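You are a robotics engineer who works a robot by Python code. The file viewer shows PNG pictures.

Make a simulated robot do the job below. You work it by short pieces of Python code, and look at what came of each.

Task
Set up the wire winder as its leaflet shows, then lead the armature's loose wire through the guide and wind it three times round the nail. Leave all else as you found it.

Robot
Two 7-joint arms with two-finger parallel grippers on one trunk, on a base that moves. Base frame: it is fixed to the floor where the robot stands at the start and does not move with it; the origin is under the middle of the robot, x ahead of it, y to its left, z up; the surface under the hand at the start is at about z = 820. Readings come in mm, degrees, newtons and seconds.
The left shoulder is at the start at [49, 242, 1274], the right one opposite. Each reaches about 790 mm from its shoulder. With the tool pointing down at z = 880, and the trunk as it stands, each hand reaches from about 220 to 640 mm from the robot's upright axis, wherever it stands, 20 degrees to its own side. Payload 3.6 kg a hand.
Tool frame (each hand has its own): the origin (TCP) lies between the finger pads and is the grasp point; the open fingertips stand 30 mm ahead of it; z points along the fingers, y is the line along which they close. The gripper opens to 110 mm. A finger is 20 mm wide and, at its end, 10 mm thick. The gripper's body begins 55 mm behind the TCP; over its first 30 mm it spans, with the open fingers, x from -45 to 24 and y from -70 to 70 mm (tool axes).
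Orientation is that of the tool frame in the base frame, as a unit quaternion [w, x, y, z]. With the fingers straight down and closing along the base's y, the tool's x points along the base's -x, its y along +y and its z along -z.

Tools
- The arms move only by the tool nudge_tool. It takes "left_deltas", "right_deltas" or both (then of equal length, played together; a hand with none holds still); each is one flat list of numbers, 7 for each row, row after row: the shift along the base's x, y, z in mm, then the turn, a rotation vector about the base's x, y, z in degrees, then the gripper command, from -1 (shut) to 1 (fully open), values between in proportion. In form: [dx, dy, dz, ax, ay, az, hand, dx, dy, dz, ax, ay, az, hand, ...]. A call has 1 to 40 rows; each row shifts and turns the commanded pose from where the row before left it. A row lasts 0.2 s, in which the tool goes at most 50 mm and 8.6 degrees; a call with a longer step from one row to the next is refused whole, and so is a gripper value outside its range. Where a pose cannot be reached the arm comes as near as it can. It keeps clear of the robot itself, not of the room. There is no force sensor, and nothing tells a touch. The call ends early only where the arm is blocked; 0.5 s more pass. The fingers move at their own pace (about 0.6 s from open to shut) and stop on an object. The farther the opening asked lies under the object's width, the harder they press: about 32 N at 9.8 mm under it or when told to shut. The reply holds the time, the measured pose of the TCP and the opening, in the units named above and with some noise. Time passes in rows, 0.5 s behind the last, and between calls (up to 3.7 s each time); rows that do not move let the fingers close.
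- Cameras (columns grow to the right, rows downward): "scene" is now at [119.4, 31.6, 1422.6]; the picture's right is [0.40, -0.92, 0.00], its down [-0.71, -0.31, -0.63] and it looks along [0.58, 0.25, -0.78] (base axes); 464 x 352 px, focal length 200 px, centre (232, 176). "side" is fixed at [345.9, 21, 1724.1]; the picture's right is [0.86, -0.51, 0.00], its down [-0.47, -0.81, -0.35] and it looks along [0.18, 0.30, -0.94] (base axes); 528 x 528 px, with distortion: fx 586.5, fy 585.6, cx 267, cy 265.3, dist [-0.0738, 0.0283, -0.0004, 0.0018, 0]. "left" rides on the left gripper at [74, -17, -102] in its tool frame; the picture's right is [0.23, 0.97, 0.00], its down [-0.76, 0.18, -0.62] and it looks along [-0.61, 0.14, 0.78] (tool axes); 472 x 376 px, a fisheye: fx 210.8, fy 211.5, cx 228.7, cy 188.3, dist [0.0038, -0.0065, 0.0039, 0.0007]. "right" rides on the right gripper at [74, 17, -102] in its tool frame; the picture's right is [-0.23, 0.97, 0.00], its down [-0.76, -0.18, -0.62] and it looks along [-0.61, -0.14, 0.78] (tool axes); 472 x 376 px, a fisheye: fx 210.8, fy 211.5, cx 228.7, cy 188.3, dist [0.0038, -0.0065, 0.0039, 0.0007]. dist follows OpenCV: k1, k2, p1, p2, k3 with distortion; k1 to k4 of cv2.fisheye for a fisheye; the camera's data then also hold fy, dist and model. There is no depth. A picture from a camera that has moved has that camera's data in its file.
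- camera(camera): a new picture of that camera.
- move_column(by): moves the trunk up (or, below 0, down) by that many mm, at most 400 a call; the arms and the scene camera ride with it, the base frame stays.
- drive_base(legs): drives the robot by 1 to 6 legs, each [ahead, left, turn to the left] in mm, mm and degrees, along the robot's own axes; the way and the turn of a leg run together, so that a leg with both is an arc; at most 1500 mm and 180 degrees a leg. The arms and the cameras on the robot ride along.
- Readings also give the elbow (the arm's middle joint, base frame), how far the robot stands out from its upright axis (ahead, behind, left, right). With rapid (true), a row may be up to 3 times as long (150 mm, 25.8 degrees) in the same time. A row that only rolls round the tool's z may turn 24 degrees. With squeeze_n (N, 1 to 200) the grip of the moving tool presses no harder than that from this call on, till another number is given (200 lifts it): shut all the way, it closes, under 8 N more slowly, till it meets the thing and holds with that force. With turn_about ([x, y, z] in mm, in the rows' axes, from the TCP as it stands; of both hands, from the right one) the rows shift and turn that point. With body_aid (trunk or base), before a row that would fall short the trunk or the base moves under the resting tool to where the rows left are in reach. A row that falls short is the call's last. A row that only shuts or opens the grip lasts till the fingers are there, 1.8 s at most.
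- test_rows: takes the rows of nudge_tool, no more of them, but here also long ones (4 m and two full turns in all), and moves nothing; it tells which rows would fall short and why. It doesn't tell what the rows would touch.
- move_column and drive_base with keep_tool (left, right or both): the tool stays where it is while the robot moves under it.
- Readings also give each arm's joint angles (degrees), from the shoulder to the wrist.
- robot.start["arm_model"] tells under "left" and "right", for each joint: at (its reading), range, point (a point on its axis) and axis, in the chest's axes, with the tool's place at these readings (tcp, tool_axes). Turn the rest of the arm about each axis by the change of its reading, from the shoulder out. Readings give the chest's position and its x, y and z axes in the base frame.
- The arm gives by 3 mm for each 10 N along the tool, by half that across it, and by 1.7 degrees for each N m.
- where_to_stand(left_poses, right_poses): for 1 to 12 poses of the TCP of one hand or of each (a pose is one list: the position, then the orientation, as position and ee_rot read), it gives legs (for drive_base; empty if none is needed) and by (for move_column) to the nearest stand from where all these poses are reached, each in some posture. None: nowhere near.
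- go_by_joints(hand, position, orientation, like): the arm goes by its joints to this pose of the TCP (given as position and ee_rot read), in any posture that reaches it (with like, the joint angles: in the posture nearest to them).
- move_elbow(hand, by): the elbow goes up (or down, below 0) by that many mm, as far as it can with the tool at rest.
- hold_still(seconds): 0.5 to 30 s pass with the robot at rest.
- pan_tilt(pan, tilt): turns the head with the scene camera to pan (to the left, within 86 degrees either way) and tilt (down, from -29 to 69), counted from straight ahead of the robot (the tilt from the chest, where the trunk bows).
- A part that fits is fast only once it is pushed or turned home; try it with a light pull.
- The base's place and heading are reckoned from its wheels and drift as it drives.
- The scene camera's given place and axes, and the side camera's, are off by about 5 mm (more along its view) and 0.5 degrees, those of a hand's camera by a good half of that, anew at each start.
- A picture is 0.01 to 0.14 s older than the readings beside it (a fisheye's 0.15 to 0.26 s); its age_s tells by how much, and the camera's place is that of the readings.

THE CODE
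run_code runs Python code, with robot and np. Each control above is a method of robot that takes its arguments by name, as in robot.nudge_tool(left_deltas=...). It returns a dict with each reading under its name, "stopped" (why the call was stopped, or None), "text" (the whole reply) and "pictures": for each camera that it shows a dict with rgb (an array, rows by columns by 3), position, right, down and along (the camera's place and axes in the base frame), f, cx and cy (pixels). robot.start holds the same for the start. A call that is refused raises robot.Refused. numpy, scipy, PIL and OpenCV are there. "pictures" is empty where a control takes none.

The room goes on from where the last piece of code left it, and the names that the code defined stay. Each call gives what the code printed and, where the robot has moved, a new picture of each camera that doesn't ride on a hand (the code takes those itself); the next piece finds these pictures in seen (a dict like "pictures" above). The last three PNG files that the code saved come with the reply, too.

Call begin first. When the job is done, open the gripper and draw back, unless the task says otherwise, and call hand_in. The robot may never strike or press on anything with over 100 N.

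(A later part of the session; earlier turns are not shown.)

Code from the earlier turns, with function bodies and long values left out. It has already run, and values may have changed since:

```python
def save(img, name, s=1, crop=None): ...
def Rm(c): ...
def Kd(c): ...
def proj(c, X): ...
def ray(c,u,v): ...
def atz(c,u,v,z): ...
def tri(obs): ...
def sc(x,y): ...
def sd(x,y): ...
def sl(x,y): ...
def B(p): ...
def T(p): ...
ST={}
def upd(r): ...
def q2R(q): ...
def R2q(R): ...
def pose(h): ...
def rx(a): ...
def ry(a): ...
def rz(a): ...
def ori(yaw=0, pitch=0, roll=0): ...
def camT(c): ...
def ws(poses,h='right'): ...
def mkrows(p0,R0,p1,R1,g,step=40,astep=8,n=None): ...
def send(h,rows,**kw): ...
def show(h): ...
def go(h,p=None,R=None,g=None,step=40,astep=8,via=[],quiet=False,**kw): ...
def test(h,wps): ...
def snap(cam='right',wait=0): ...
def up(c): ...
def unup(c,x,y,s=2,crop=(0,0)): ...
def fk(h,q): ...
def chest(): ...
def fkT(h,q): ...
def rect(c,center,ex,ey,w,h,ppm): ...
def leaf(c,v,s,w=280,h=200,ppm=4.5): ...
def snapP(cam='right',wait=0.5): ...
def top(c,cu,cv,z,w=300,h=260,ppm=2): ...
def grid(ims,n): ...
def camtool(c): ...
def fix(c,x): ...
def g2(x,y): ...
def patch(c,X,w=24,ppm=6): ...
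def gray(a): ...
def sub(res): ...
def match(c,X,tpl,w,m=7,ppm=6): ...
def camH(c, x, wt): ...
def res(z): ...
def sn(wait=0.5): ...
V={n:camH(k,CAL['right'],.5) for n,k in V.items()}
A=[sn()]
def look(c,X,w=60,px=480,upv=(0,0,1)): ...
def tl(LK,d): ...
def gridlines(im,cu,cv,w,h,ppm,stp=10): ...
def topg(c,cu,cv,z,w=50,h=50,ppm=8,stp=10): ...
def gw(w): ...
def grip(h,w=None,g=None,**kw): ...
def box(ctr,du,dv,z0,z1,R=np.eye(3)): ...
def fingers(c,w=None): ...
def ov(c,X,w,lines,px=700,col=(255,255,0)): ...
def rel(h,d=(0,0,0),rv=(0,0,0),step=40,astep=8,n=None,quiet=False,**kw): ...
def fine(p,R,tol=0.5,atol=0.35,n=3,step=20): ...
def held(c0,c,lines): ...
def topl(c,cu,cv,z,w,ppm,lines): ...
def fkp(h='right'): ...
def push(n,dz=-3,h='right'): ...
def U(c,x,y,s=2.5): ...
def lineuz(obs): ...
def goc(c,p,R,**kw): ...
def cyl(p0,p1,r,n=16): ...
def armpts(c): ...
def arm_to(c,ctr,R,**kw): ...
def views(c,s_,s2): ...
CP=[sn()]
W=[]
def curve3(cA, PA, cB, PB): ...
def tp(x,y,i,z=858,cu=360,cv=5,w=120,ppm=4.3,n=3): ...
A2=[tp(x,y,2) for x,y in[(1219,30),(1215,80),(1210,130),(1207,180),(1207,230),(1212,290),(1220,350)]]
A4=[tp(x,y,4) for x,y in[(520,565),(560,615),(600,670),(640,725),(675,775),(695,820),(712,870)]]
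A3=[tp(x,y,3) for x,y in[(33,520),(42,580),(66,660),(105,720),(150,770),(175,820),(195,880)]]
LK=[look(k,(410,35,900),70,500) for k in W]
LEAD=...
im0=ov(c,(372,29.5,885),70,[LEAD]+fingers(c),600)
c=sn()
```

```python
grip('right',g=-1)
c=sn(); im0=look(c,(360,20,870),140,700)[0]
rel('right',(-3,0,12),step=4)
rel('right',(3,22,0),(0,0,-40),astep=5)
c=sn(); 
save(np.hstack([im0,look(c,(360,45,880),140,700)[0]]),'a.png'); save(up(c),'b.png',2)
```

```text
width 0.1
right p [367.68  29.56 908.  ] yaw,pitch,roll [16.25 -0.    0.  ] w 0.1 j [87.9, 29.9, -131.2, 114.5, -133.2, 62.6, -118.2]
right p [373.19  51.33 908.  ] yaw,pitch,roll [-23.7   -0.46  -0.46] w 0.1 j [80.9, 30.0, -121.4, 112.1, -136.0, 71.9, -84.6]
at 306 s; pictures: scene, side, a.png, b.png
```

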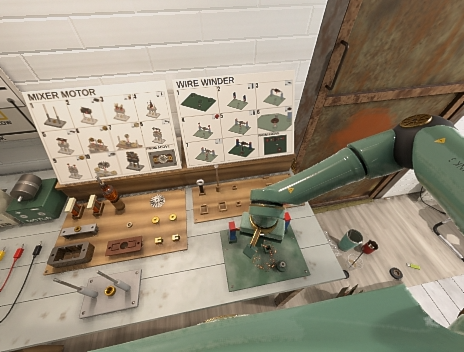

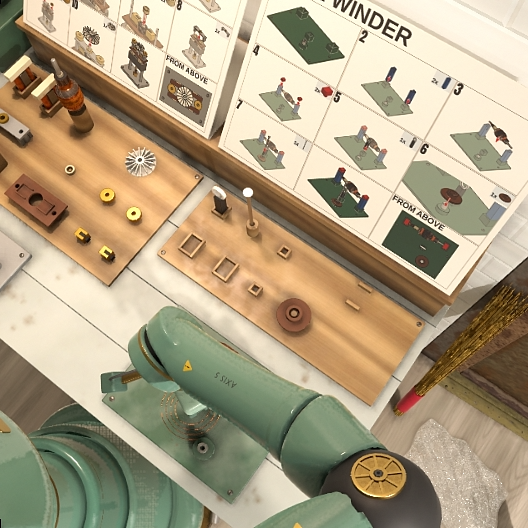

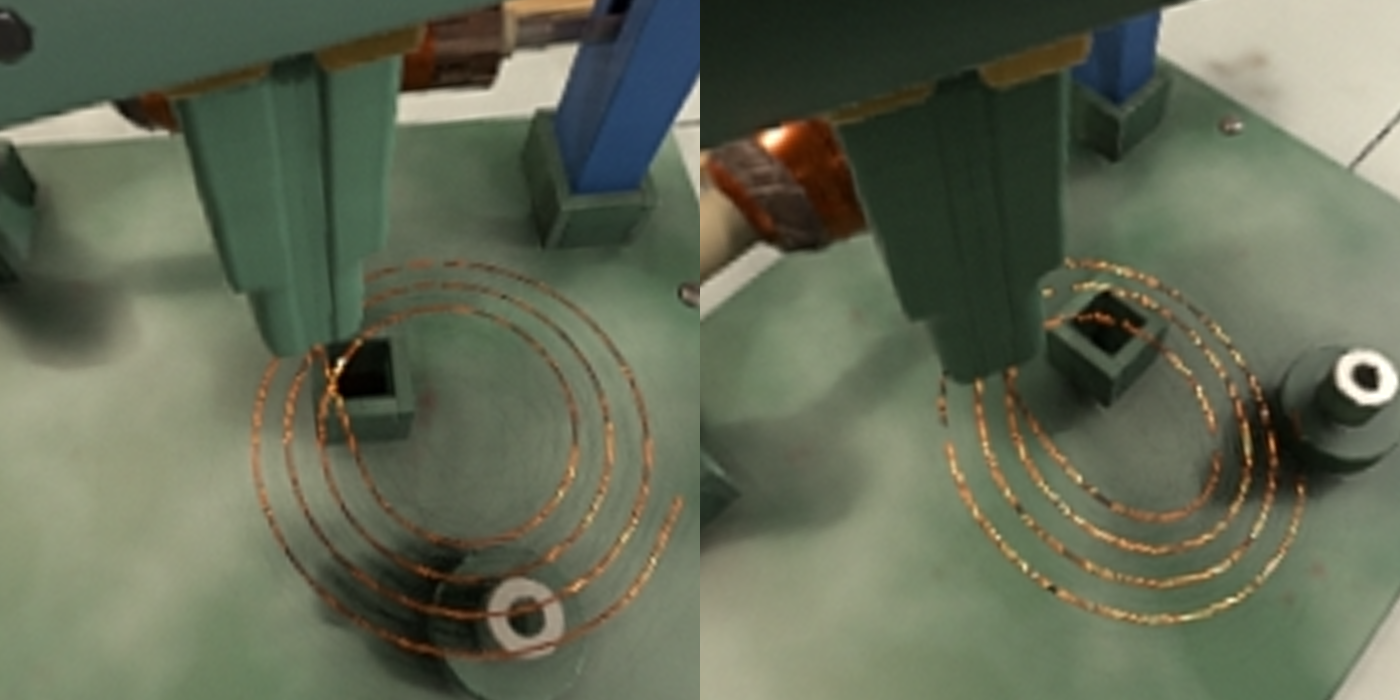

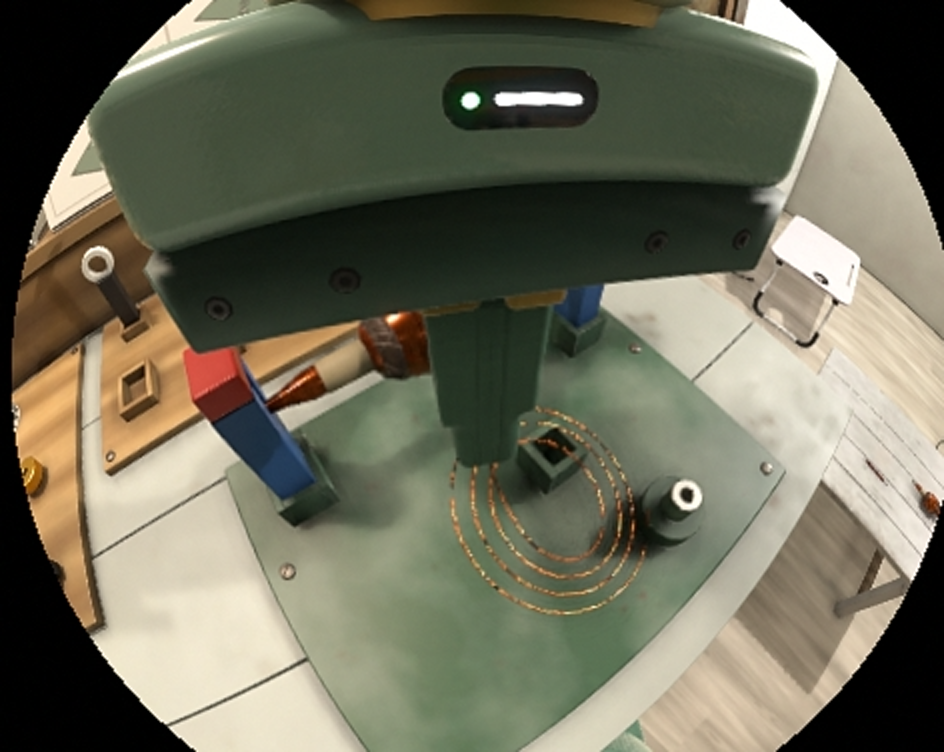

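```python
c0=c
rel('right',(-2,0,20),step=5)
c=sn(); s_=snap('scene')
save(np.hstack([look(c,(360,45,890),140,700)[0],look(s_,(360,45,890),200,700)[0]]),'a.png')
```

```text
right p [371.9   51.87 928.1 ] yaw,pitch,roll [-23.93  -0.46  -0.23] w 0.1 j [83.4, 31.0, -120.7, 115.2, -135.0, 73.7, -84.2]
at 308 s; pictures: scene, side, a.png
```

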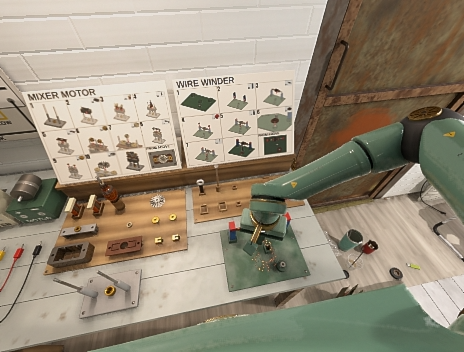

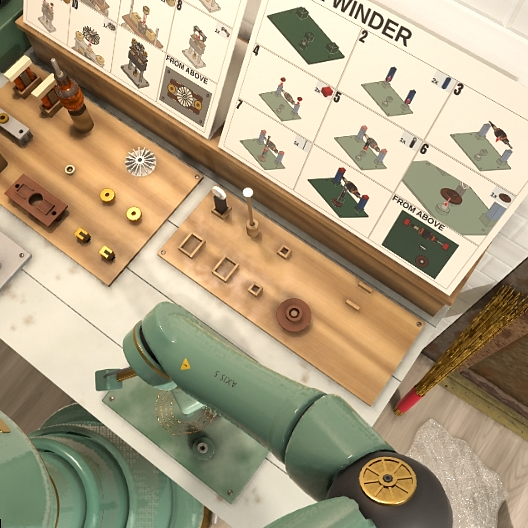

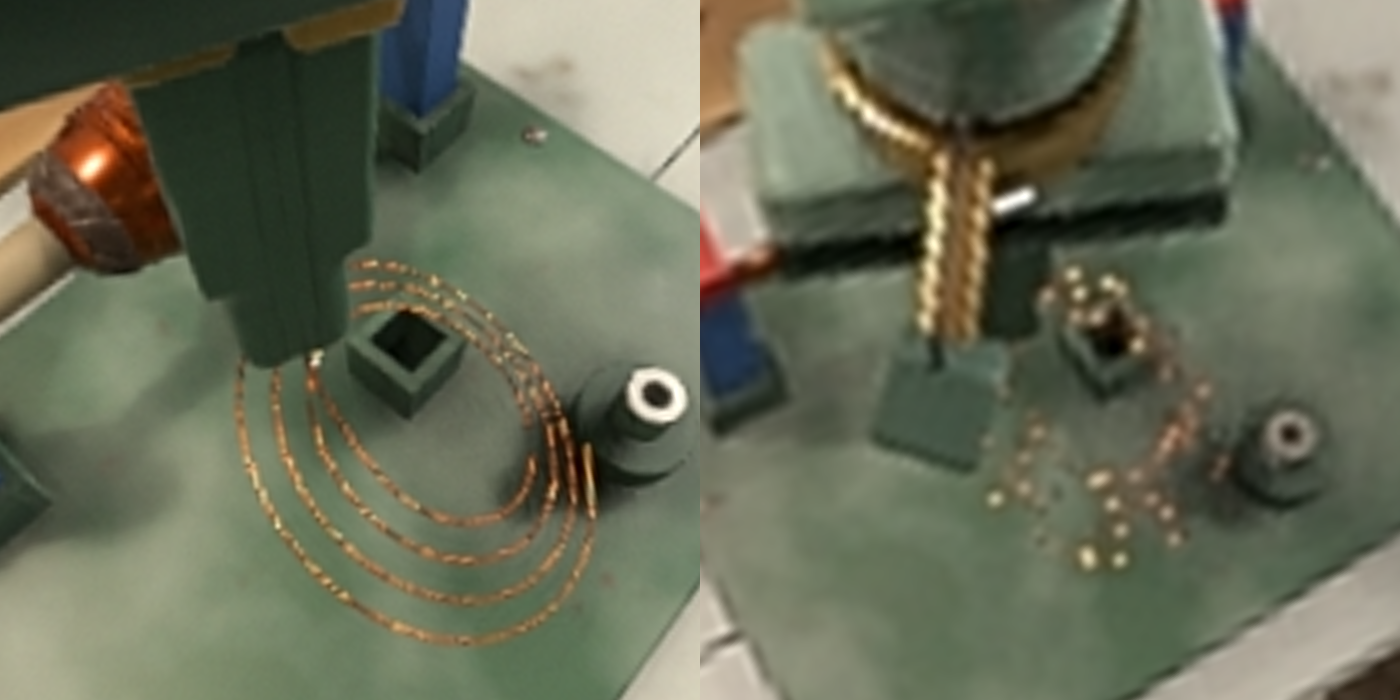

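```python
rel('right',(11,25,0),(0,0,-50),astep=4)
c=sn(1.0); s_=snap('scene'); s2=snap('side')
save(np.hstack([look(c,(360,75,880),150,700)[0],look(s2,(360,75,880),200,700)[0]]),'a.png'); save(up(c),'b.png',2)
```

```text
right p [381.79  75.81 927.7 ] yaw,pitch,roll [-73.83  -0.26  -0.25] w 0.1 j [74.9, 29.9, -109.5, 111.6, -140.3, 83.7, -41.4]
at 312 s; pictures: scene, side, a.png, b.png
```

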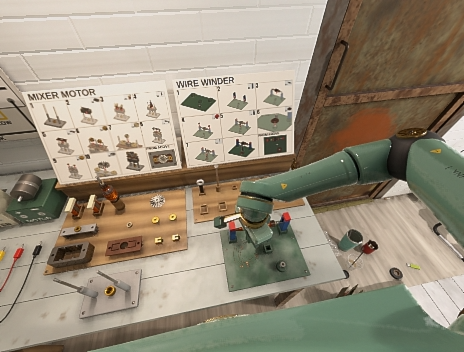

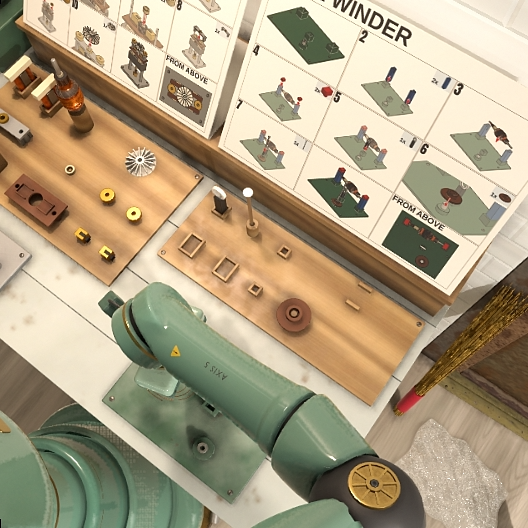

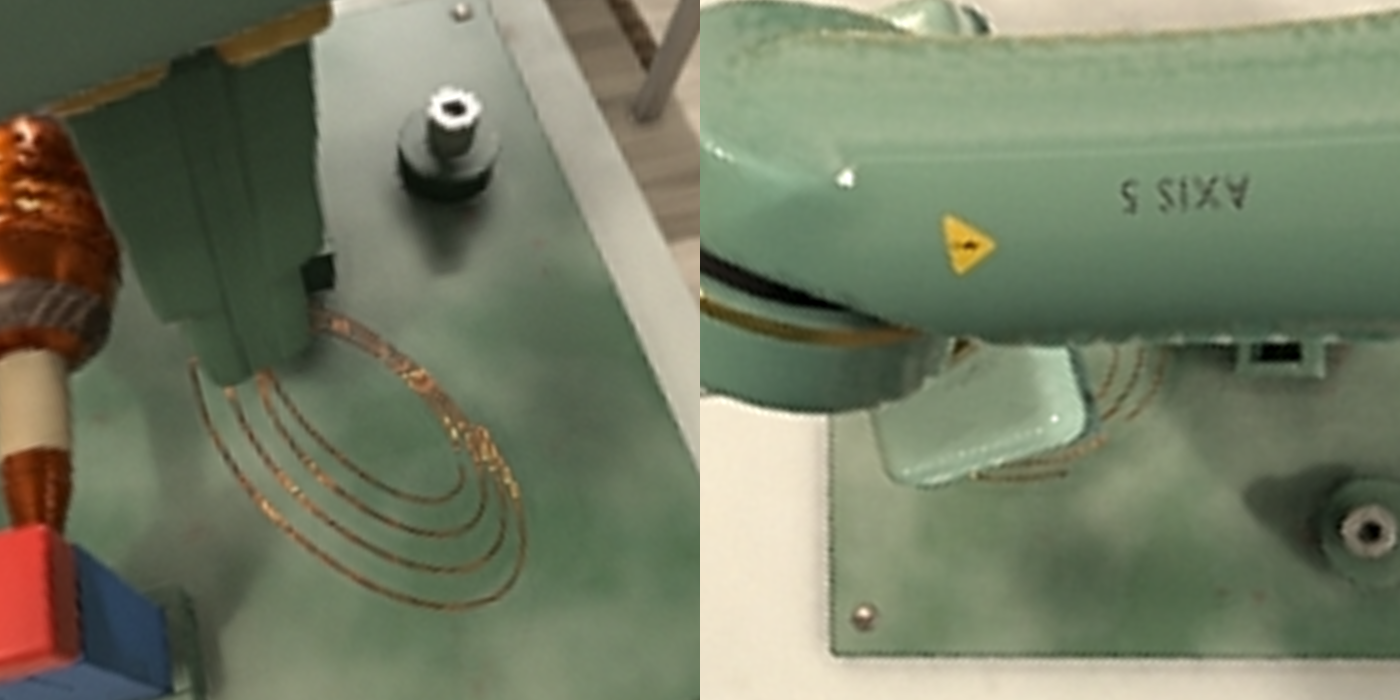

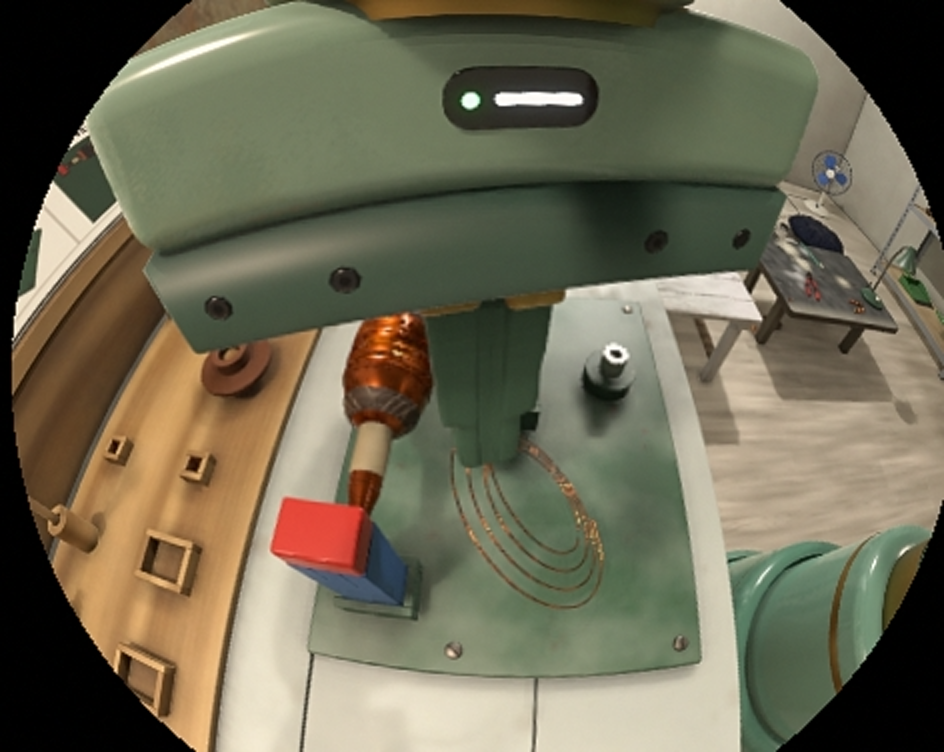

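```python
rel('right',(0,0,-6),n=2,quiet=True)
grip('right',18)
c=sn(1.0); im0=look(c,(360,75,880),150,700)[0]
rel('right',(0,0,45),step=10)
grip('right',110)
W=[sn(1.0)]
go('right',(385,70,965),ori(0),via=[((385,70,975),ori(-40))]); W.append(sn())
go('right',(345,65,965),ori(-180),via=[((350,65,975),ori(-90))]); W.append(sn())
save(np.hstack([im0,look(W[0],(360,75,870),150,700)[0]]),'a.png')
save(grid([topg(k,365,65,858,140,140,3.7) for k in W],3),'b.png')
```

```text
width 18.2
right p [379.33  77.18 967.4 ] yaw,pitch,roll [-73.83  -0.16  -0.46] w 18.2 j [78.1, 31.4, -106.8, 116.1, -138.5, 88.4, -42.6]
width 109.9
right p [386.76  68.83 963.4 ] yaw,pitch,roll [ 0.42 -0.04  0.36] w 109.9 j [89.5, 28.2, -120.5, 115.4, -128.5, 73.6, -108.6]
right p [344.79  65.06 964.3 ] yaw,pitch,roll [-179.94    0.14    0.09] w 109.9 j [62.8, 36.4, -93.5, 123.6, -154.7, 104.2, 56.2]
at 326 s; pictures: scene, side, a.png, b.png
```

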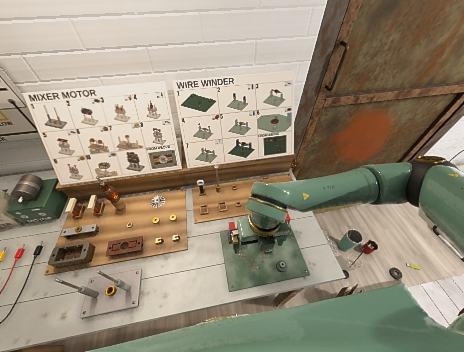

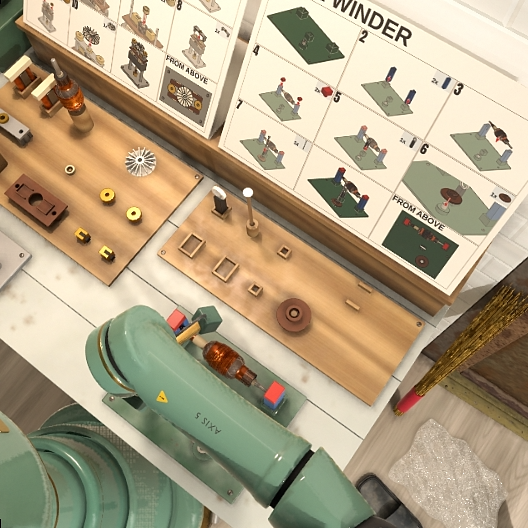

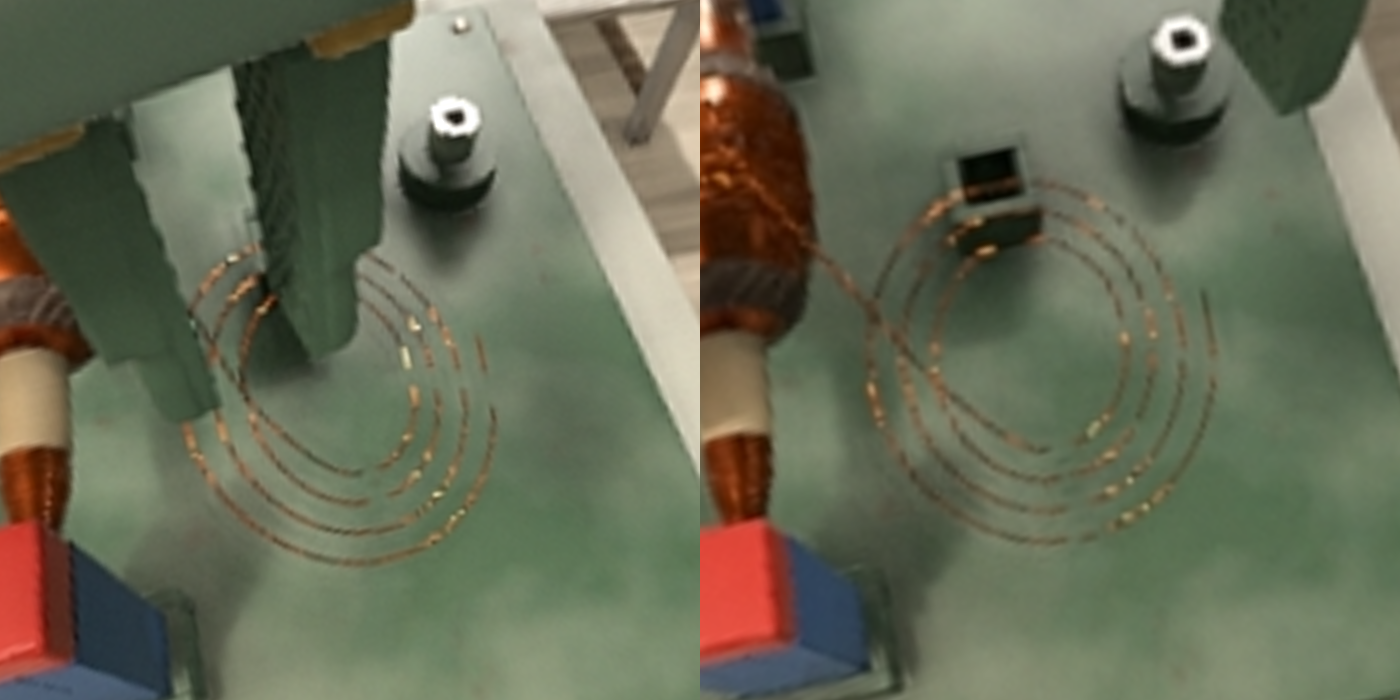

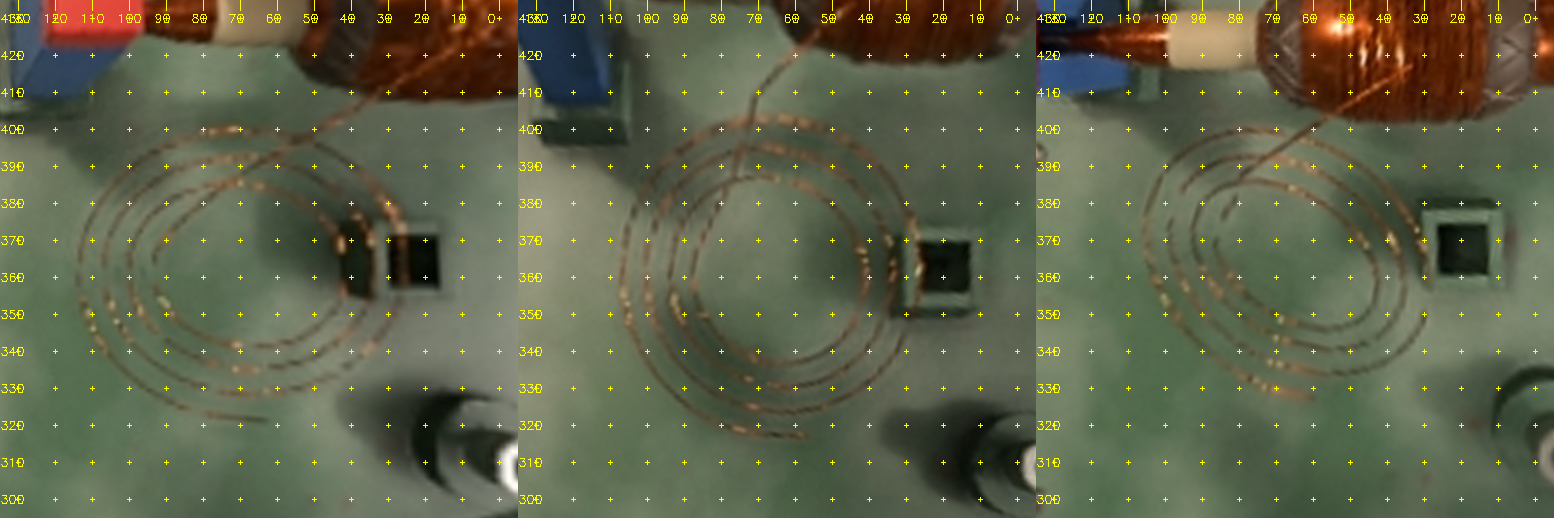

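```python
def tp2_(pts,i,z,cu,cv,w,ppm,n=3): return [tp(x,y,i,z,cu,cv,w,ppm,n) for x,y in pts]
a=dict(z=858,cu=365,cv=65,w=140,ppm=3.7)
P0=tp2_([(440,55),(400,80),(360,108),(320,130),(280,147),(240,170),(200,200),(168,232),(153,262)],0,**a)
P1=tp2_([(835,20),(810,40),(785,62),(762,88),(750,120),(740,165),(725,200),(705,240),(694,280)],1,**a)
P2=tp2_([(1410,68),(1380,86),(1340,110),(1300,137),(1265,162),(1240,183),(1222,215),(1216,250)],2,**a)
print(curve3(W[0],P0,W[1],P1)); print(curve3(W[1],P1,W[2],P2))
```

```text
[[398.94  62.8  904.98]
 [394.83  69.01 900.44]
 [392.2   72.84 889.39]
 [388.1   74.89 870.73]
 [380.92  79.42 853.83]
 [371.93  84.94 842.51]]
[[404.42  56.81 903.42]
 [400.86  61.92 902.16]
 [397.11  67.05 900.27]
 [393.2   71.74 896.61]
 [391.23  73.69 884.58]
 [389.47  74.96 860.2 ]
 [385.97  78.51 841.76]
 [380.41  84.36 818.83]
 [375.86  88.48 780.07]]
at 326 s; pictures: none, as the robot has not moved
```

```python
grip('right',13)
go('right',(388,75.5,940),ori(-48),via=[((380,70,975),ori(-90)),((388,75.5,965),ori(-48))])
c=sn(); im0=ov(c,(388,75,885),70,fingers(c),500)
goc(c,(388,75.5,901),ori(-48),step=10)
c=sn(); print(c['tp2'])
save(np.hstack([im0,ov(c,(388,75,885),70,fingers(c),500)]),'a.png')
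```

```text
width 12.6
right p [387.82  75.44 939.9 ] yaw,pitch,roll [-48.19  -0.04  -0.36] w 12.6 j [83.5, 27.4, -117.7, 111.6, -132.6, 76.0, -62.1]
right p [387.74  75.25 901.2 ] yaw,pitch,roll [-47.86  -0.34  -0.07] w 12.6 j [78.5, 25.9, -118.9, 106.3, -134.9, 72.0, -62.1]
[387.96  74.8  902.32]
at 334 s; pictures: scene, side, a.png
```

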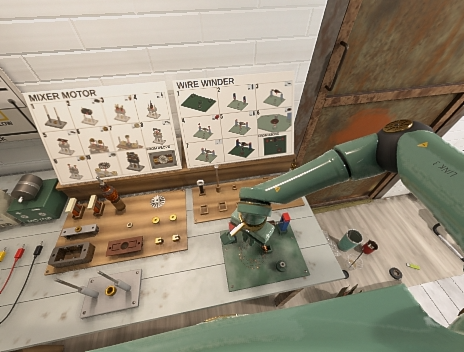

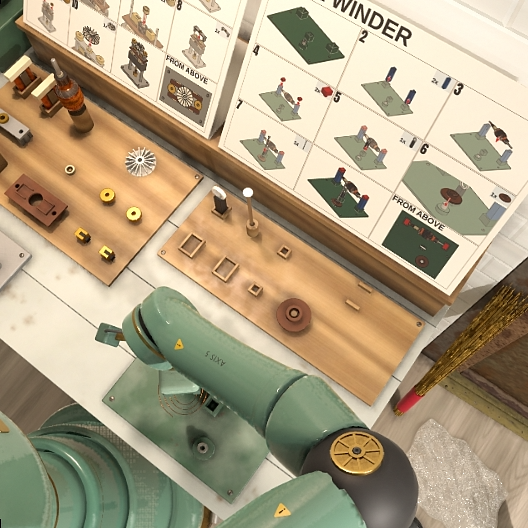

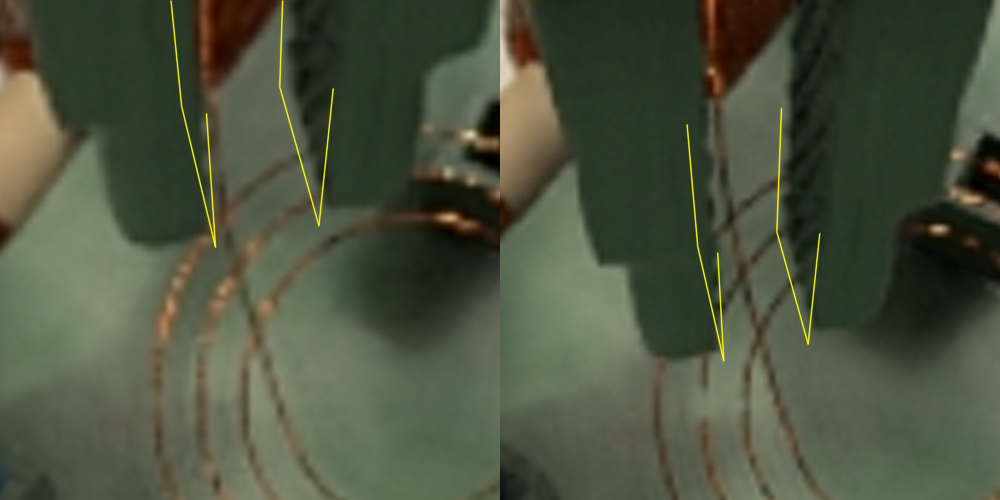

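```python
grip('right',g=-1)
rel('right',(0,21,9),(0,0,-22),n=6)
c=sn(); im0=look(c,(370,90,870),150,700)[0]
grip('right',14)
rel('right',(0,0,55),step=10)
c=sn(1.0)
save(np.hstack([im0,look(c,(370,80,860),150,700)[0]]),'a.png')
```

```text
width 0.0
right p [389.56  91.63 910.1 ] yaw,pitch,roll [-70.03   0.06   0.15] w 0.0 j [75.8, 24.6, -113.8, 105.9, -137.8, 78.1, -41.9]
width 14.1
right p [387.44  95.35 965.7 ] yaw,pitch,roll [-69.57   0.11   0.05] w 14.1 j [82.5, 26.3, -111.6, 113.1, -134.0, 83.2, -42.3]
at 340 s; pictures: scene, side, a.png
```

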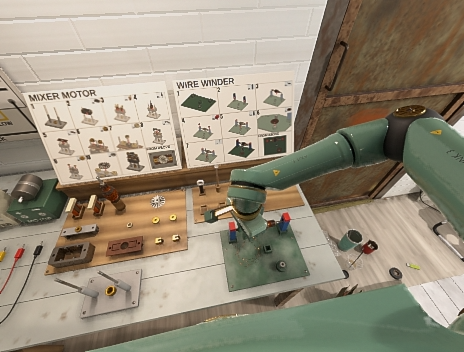

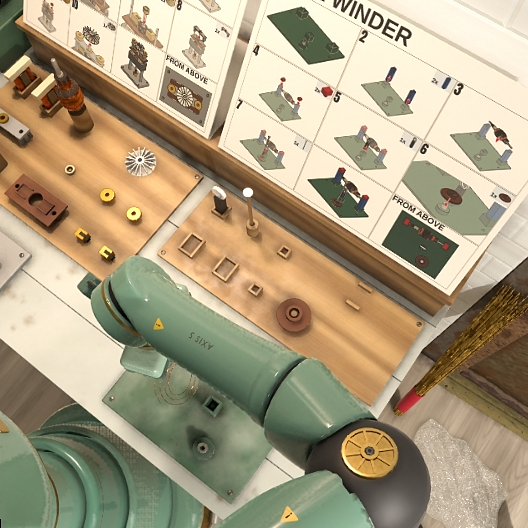

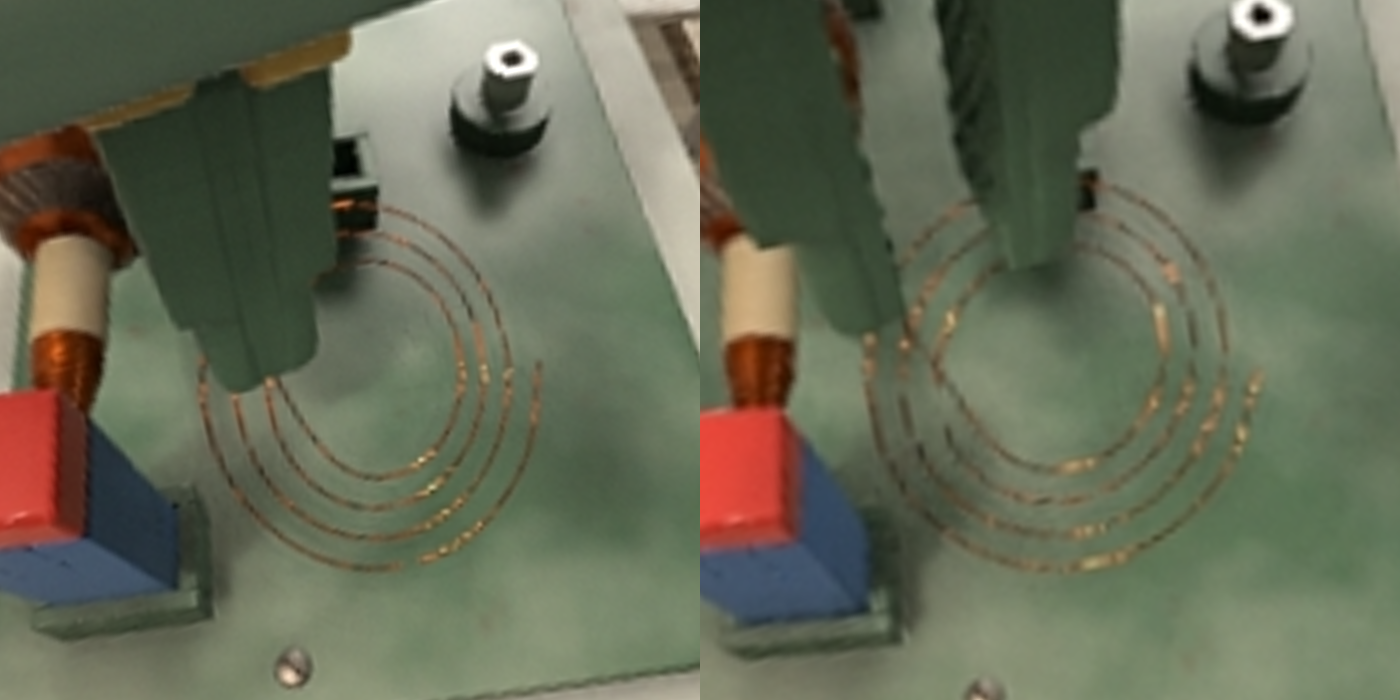

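```python
grip('right',110)
go('right',(390,50,975),ori(0),via=[((388,80,980),ori(-40))]); W=[sn()]
go('right',(460,40,990),ori(0)); W.append(sn())
save(up(W[0]),'a.png',2.5)
save(grid([topg(W[0],365,65,850,140,140,3.7),topg(W[1],425,122,922,50,50,10.36),topg(W[1],425,-51,922,50,50,10.36)],3),'b.png')
```

```text
width 109.7
right p [389.82  49.84 977.7 ] yaw,pitch,roll [-0.17 -0.2   0.16] w 109.7 j [95.1, 30.2, -125.2, 117.5, -124.4, 69.4, -108.2]
right p [459.72  38.77 989.9 ] yaw,pitch,roll [-0.17 -0.31  0.18] w 109.7 j [96.7, 29.3, -123.2, 103.9, -113.2, 68.9, -124.2]
at 345 s; pictures: scene, side, a.png, b.png
```

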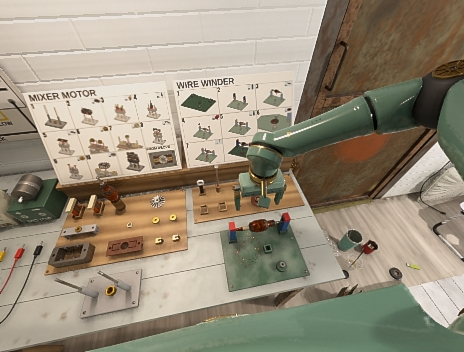

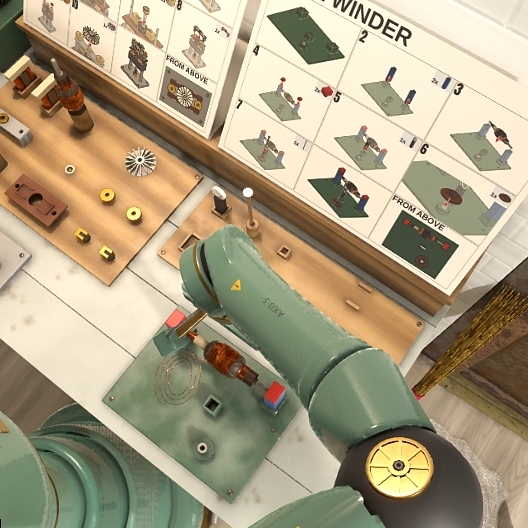

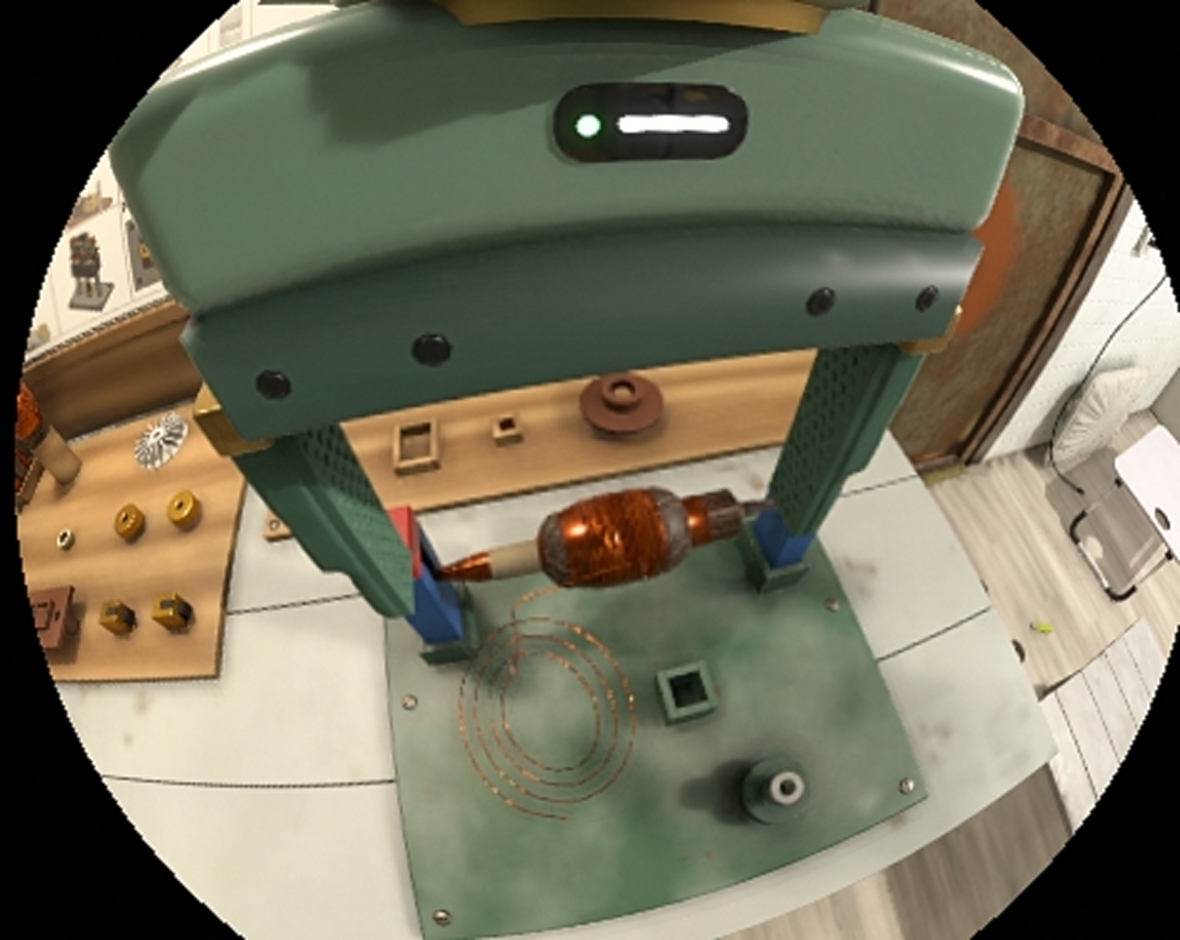

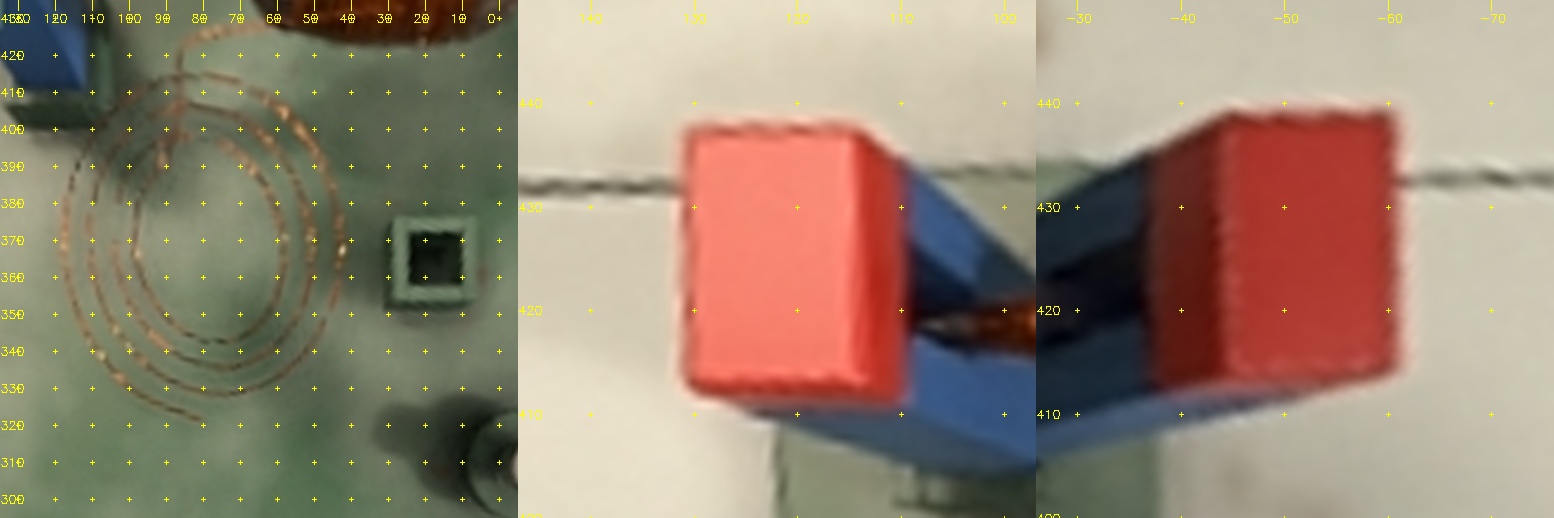

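```python
go('right',(470,60,1170),ori(-20),quiet=True)
r=upd(robot.move_column(by=-160)); print(chest()[0]); show('right'); show('left')
test('right',[((560,205,1020),ori(-90)),((628,205,1000),ori(-90)),((628,205,915),ori(-90))])
LK=[look(k,X,50,380) for X in[(628,205,900),(628,205,845)] for k in [V['a'],V['b'],A[1],CP[0]]]
save(grid([l[0] for l in LK],4),'b.png')
```

```text
[ 104.09  183.45 1170.3 ]
right p [ 467.91   59.95 1008.2 ] yaw,pitch,roll [-20.04  -0.     0.  ] w 109.7 j [119.2, 34.2, -106.7, 116.3, -105.6, 93.6, -109.6]
left p [ 350.72  661.68 1091.  ] yaw,pitch,roll [-0.05 -0.56  0.11] w 110.2 j [-63.3, 80.1, 98.2, 120.7, 163.4, -150.6, 85.2]
every row is in reach
at 349 s; pictures: scene, side, b.png
```

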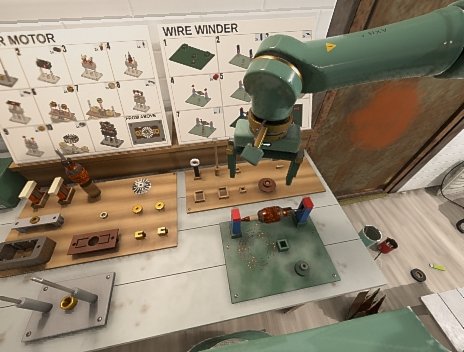

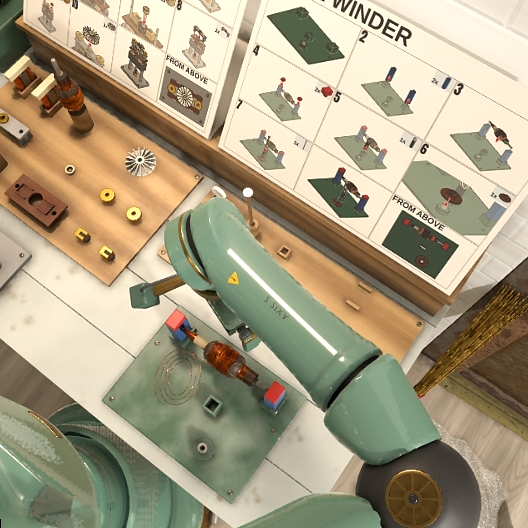

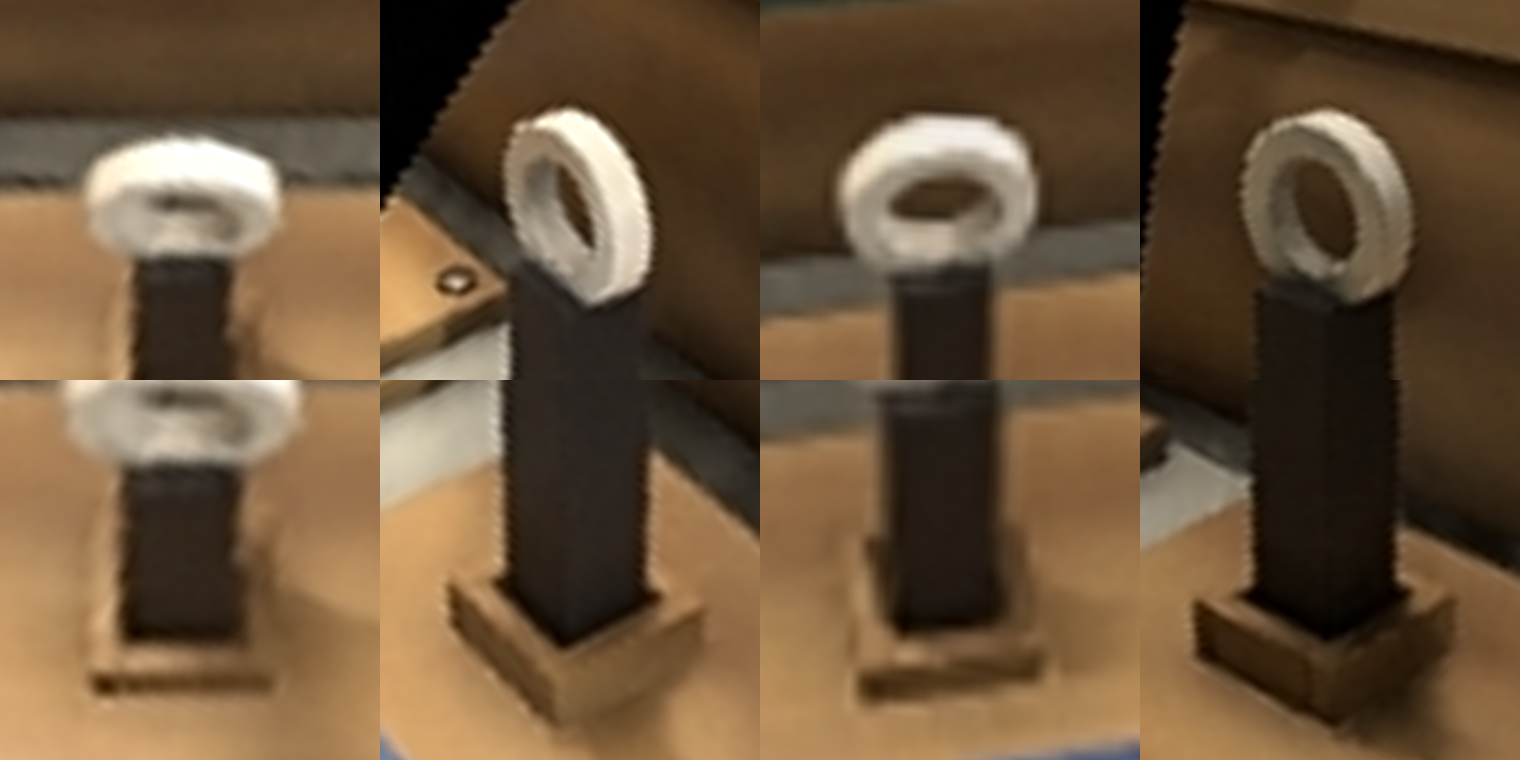

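```python
gd=tl(LK,{'ring':[(0,184,202),(1,199,207),(2,180,196),(3,188,207)],'stemR':[(4,243,258),(5,188,265),(6,239,252),(7,186,259)],'stemL':[(4,122,258),(6,139,254),(7,118,228)]})
grip('right',30)
go('right',(560,205,1030),ori(-90),via=[((490,150,1030),ori(-60))])
go('right',(628,206,975),ori(-90),via=[((620,206,1010),ori(-90))],step=20)
c=sn(); print(c['tp2'])
save(np.hstack([topg(c,628,206,900,50,50,10),topg(c,628,206,887,50,50,10),topg(c,628,206,838,50,50,10)]),'a.png'); save(up(c),'b.png',2)
```

```text
ring [628.99 205.73 896.81] [array([0.4, 0.9]), array([ 0.7, -0.6]), array([-0.4, -0.5]), array([-0.4, -0.2])]
stemR [621.24 198.66 839.62] [array([0.8, 0.4]), array([ 0.4, -1.3]), array([-0.6,  0.5]), array([-0.7, -0.1])]
stemL [621.96 213.1  838.64] [array([-0.4,  1. ]), array([ 0.2, -0.8]), array([ 0.5, -0.1])]
width 29.7
right p [ 561.93  205.43 1029.3 ] yaw,pitch,roll [-89.74  -0.22  -0.28] w 29.7 j [113.8, 3.9, -100.9, 74.6, -104.8, 101.8, -53.6]
right p [627.26 206.93 974.  ] yaw,pitch,roll [-89.74   0.06  -0.1 ] w 29.7 j [106.4, -4.6, -105.4, 50.5, -104.7, 98.9, -67.6]
[626.61 206.22 974.95]
at 355 s; pictures: scene, side, a.png, b.png
```

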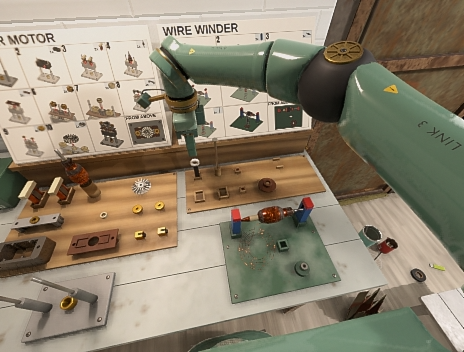

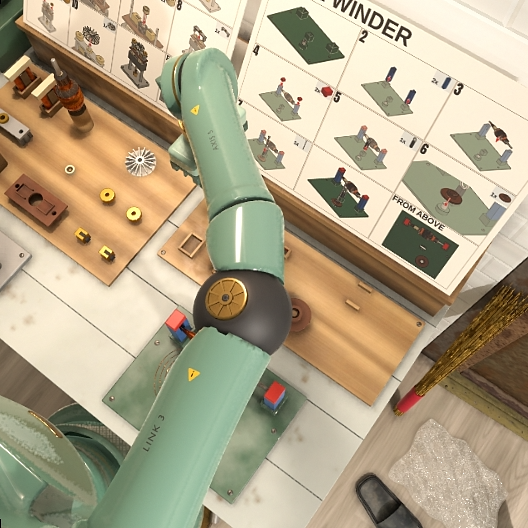

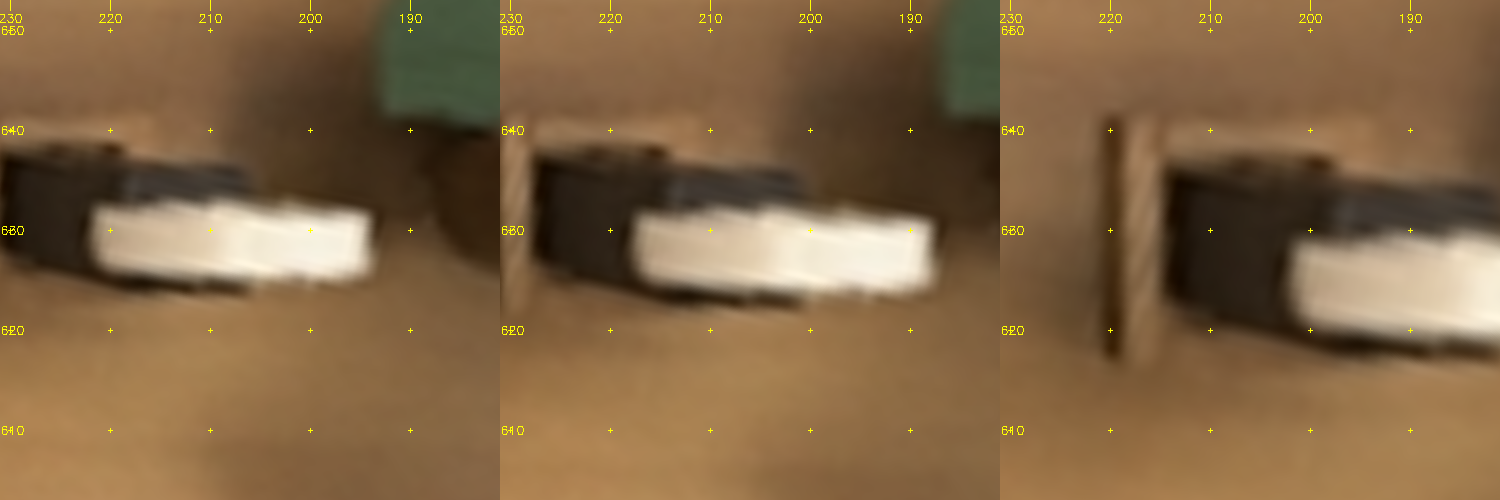

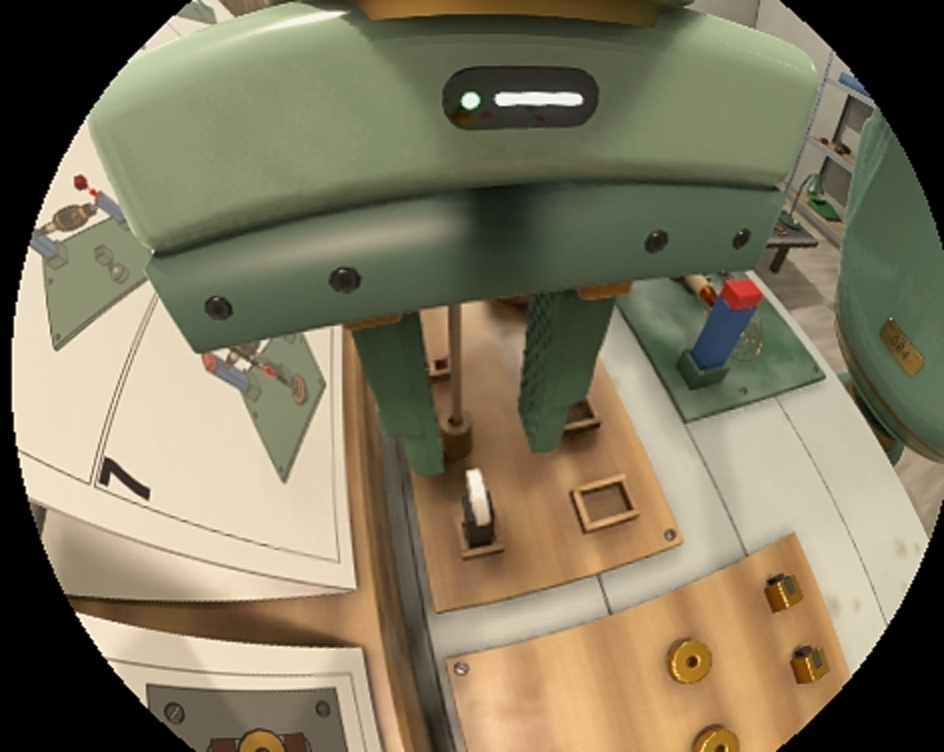

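```python
goc(c,(629,206,945),ori(-90),step=10); c=sn()
goc(c,(629,206,919),ori(-90),step=8); c=sn(); print(c['tp2'])
LG=box((629,206),13,13,828,885)+cyl((625.5,206,897),(632.5,206,897),13)[:2]
im0=ov(c,(629,206,875),90,LG+fingers(c),500)
save(im0,'a.png')
```

```text
right p [627.49 205.42 945.3 ] yaw,pitch,roll [-90.22  -0.1   -0.06] w 29.7 j [103.1, -5.2, -106.0, 49.0, -105.4, 96.2, -66.5]
right p [629.71 207.09 919.2 ] yaw,pitch,roll [-90.15  -0.1   -0.06] w 29.7 j [100.0, -6.3, -106.7, 46.6, -105.9, 93.7, -66.4]
[629.95 206.38 919.18]
at 358 s; pictures: scene, side, a.png
```

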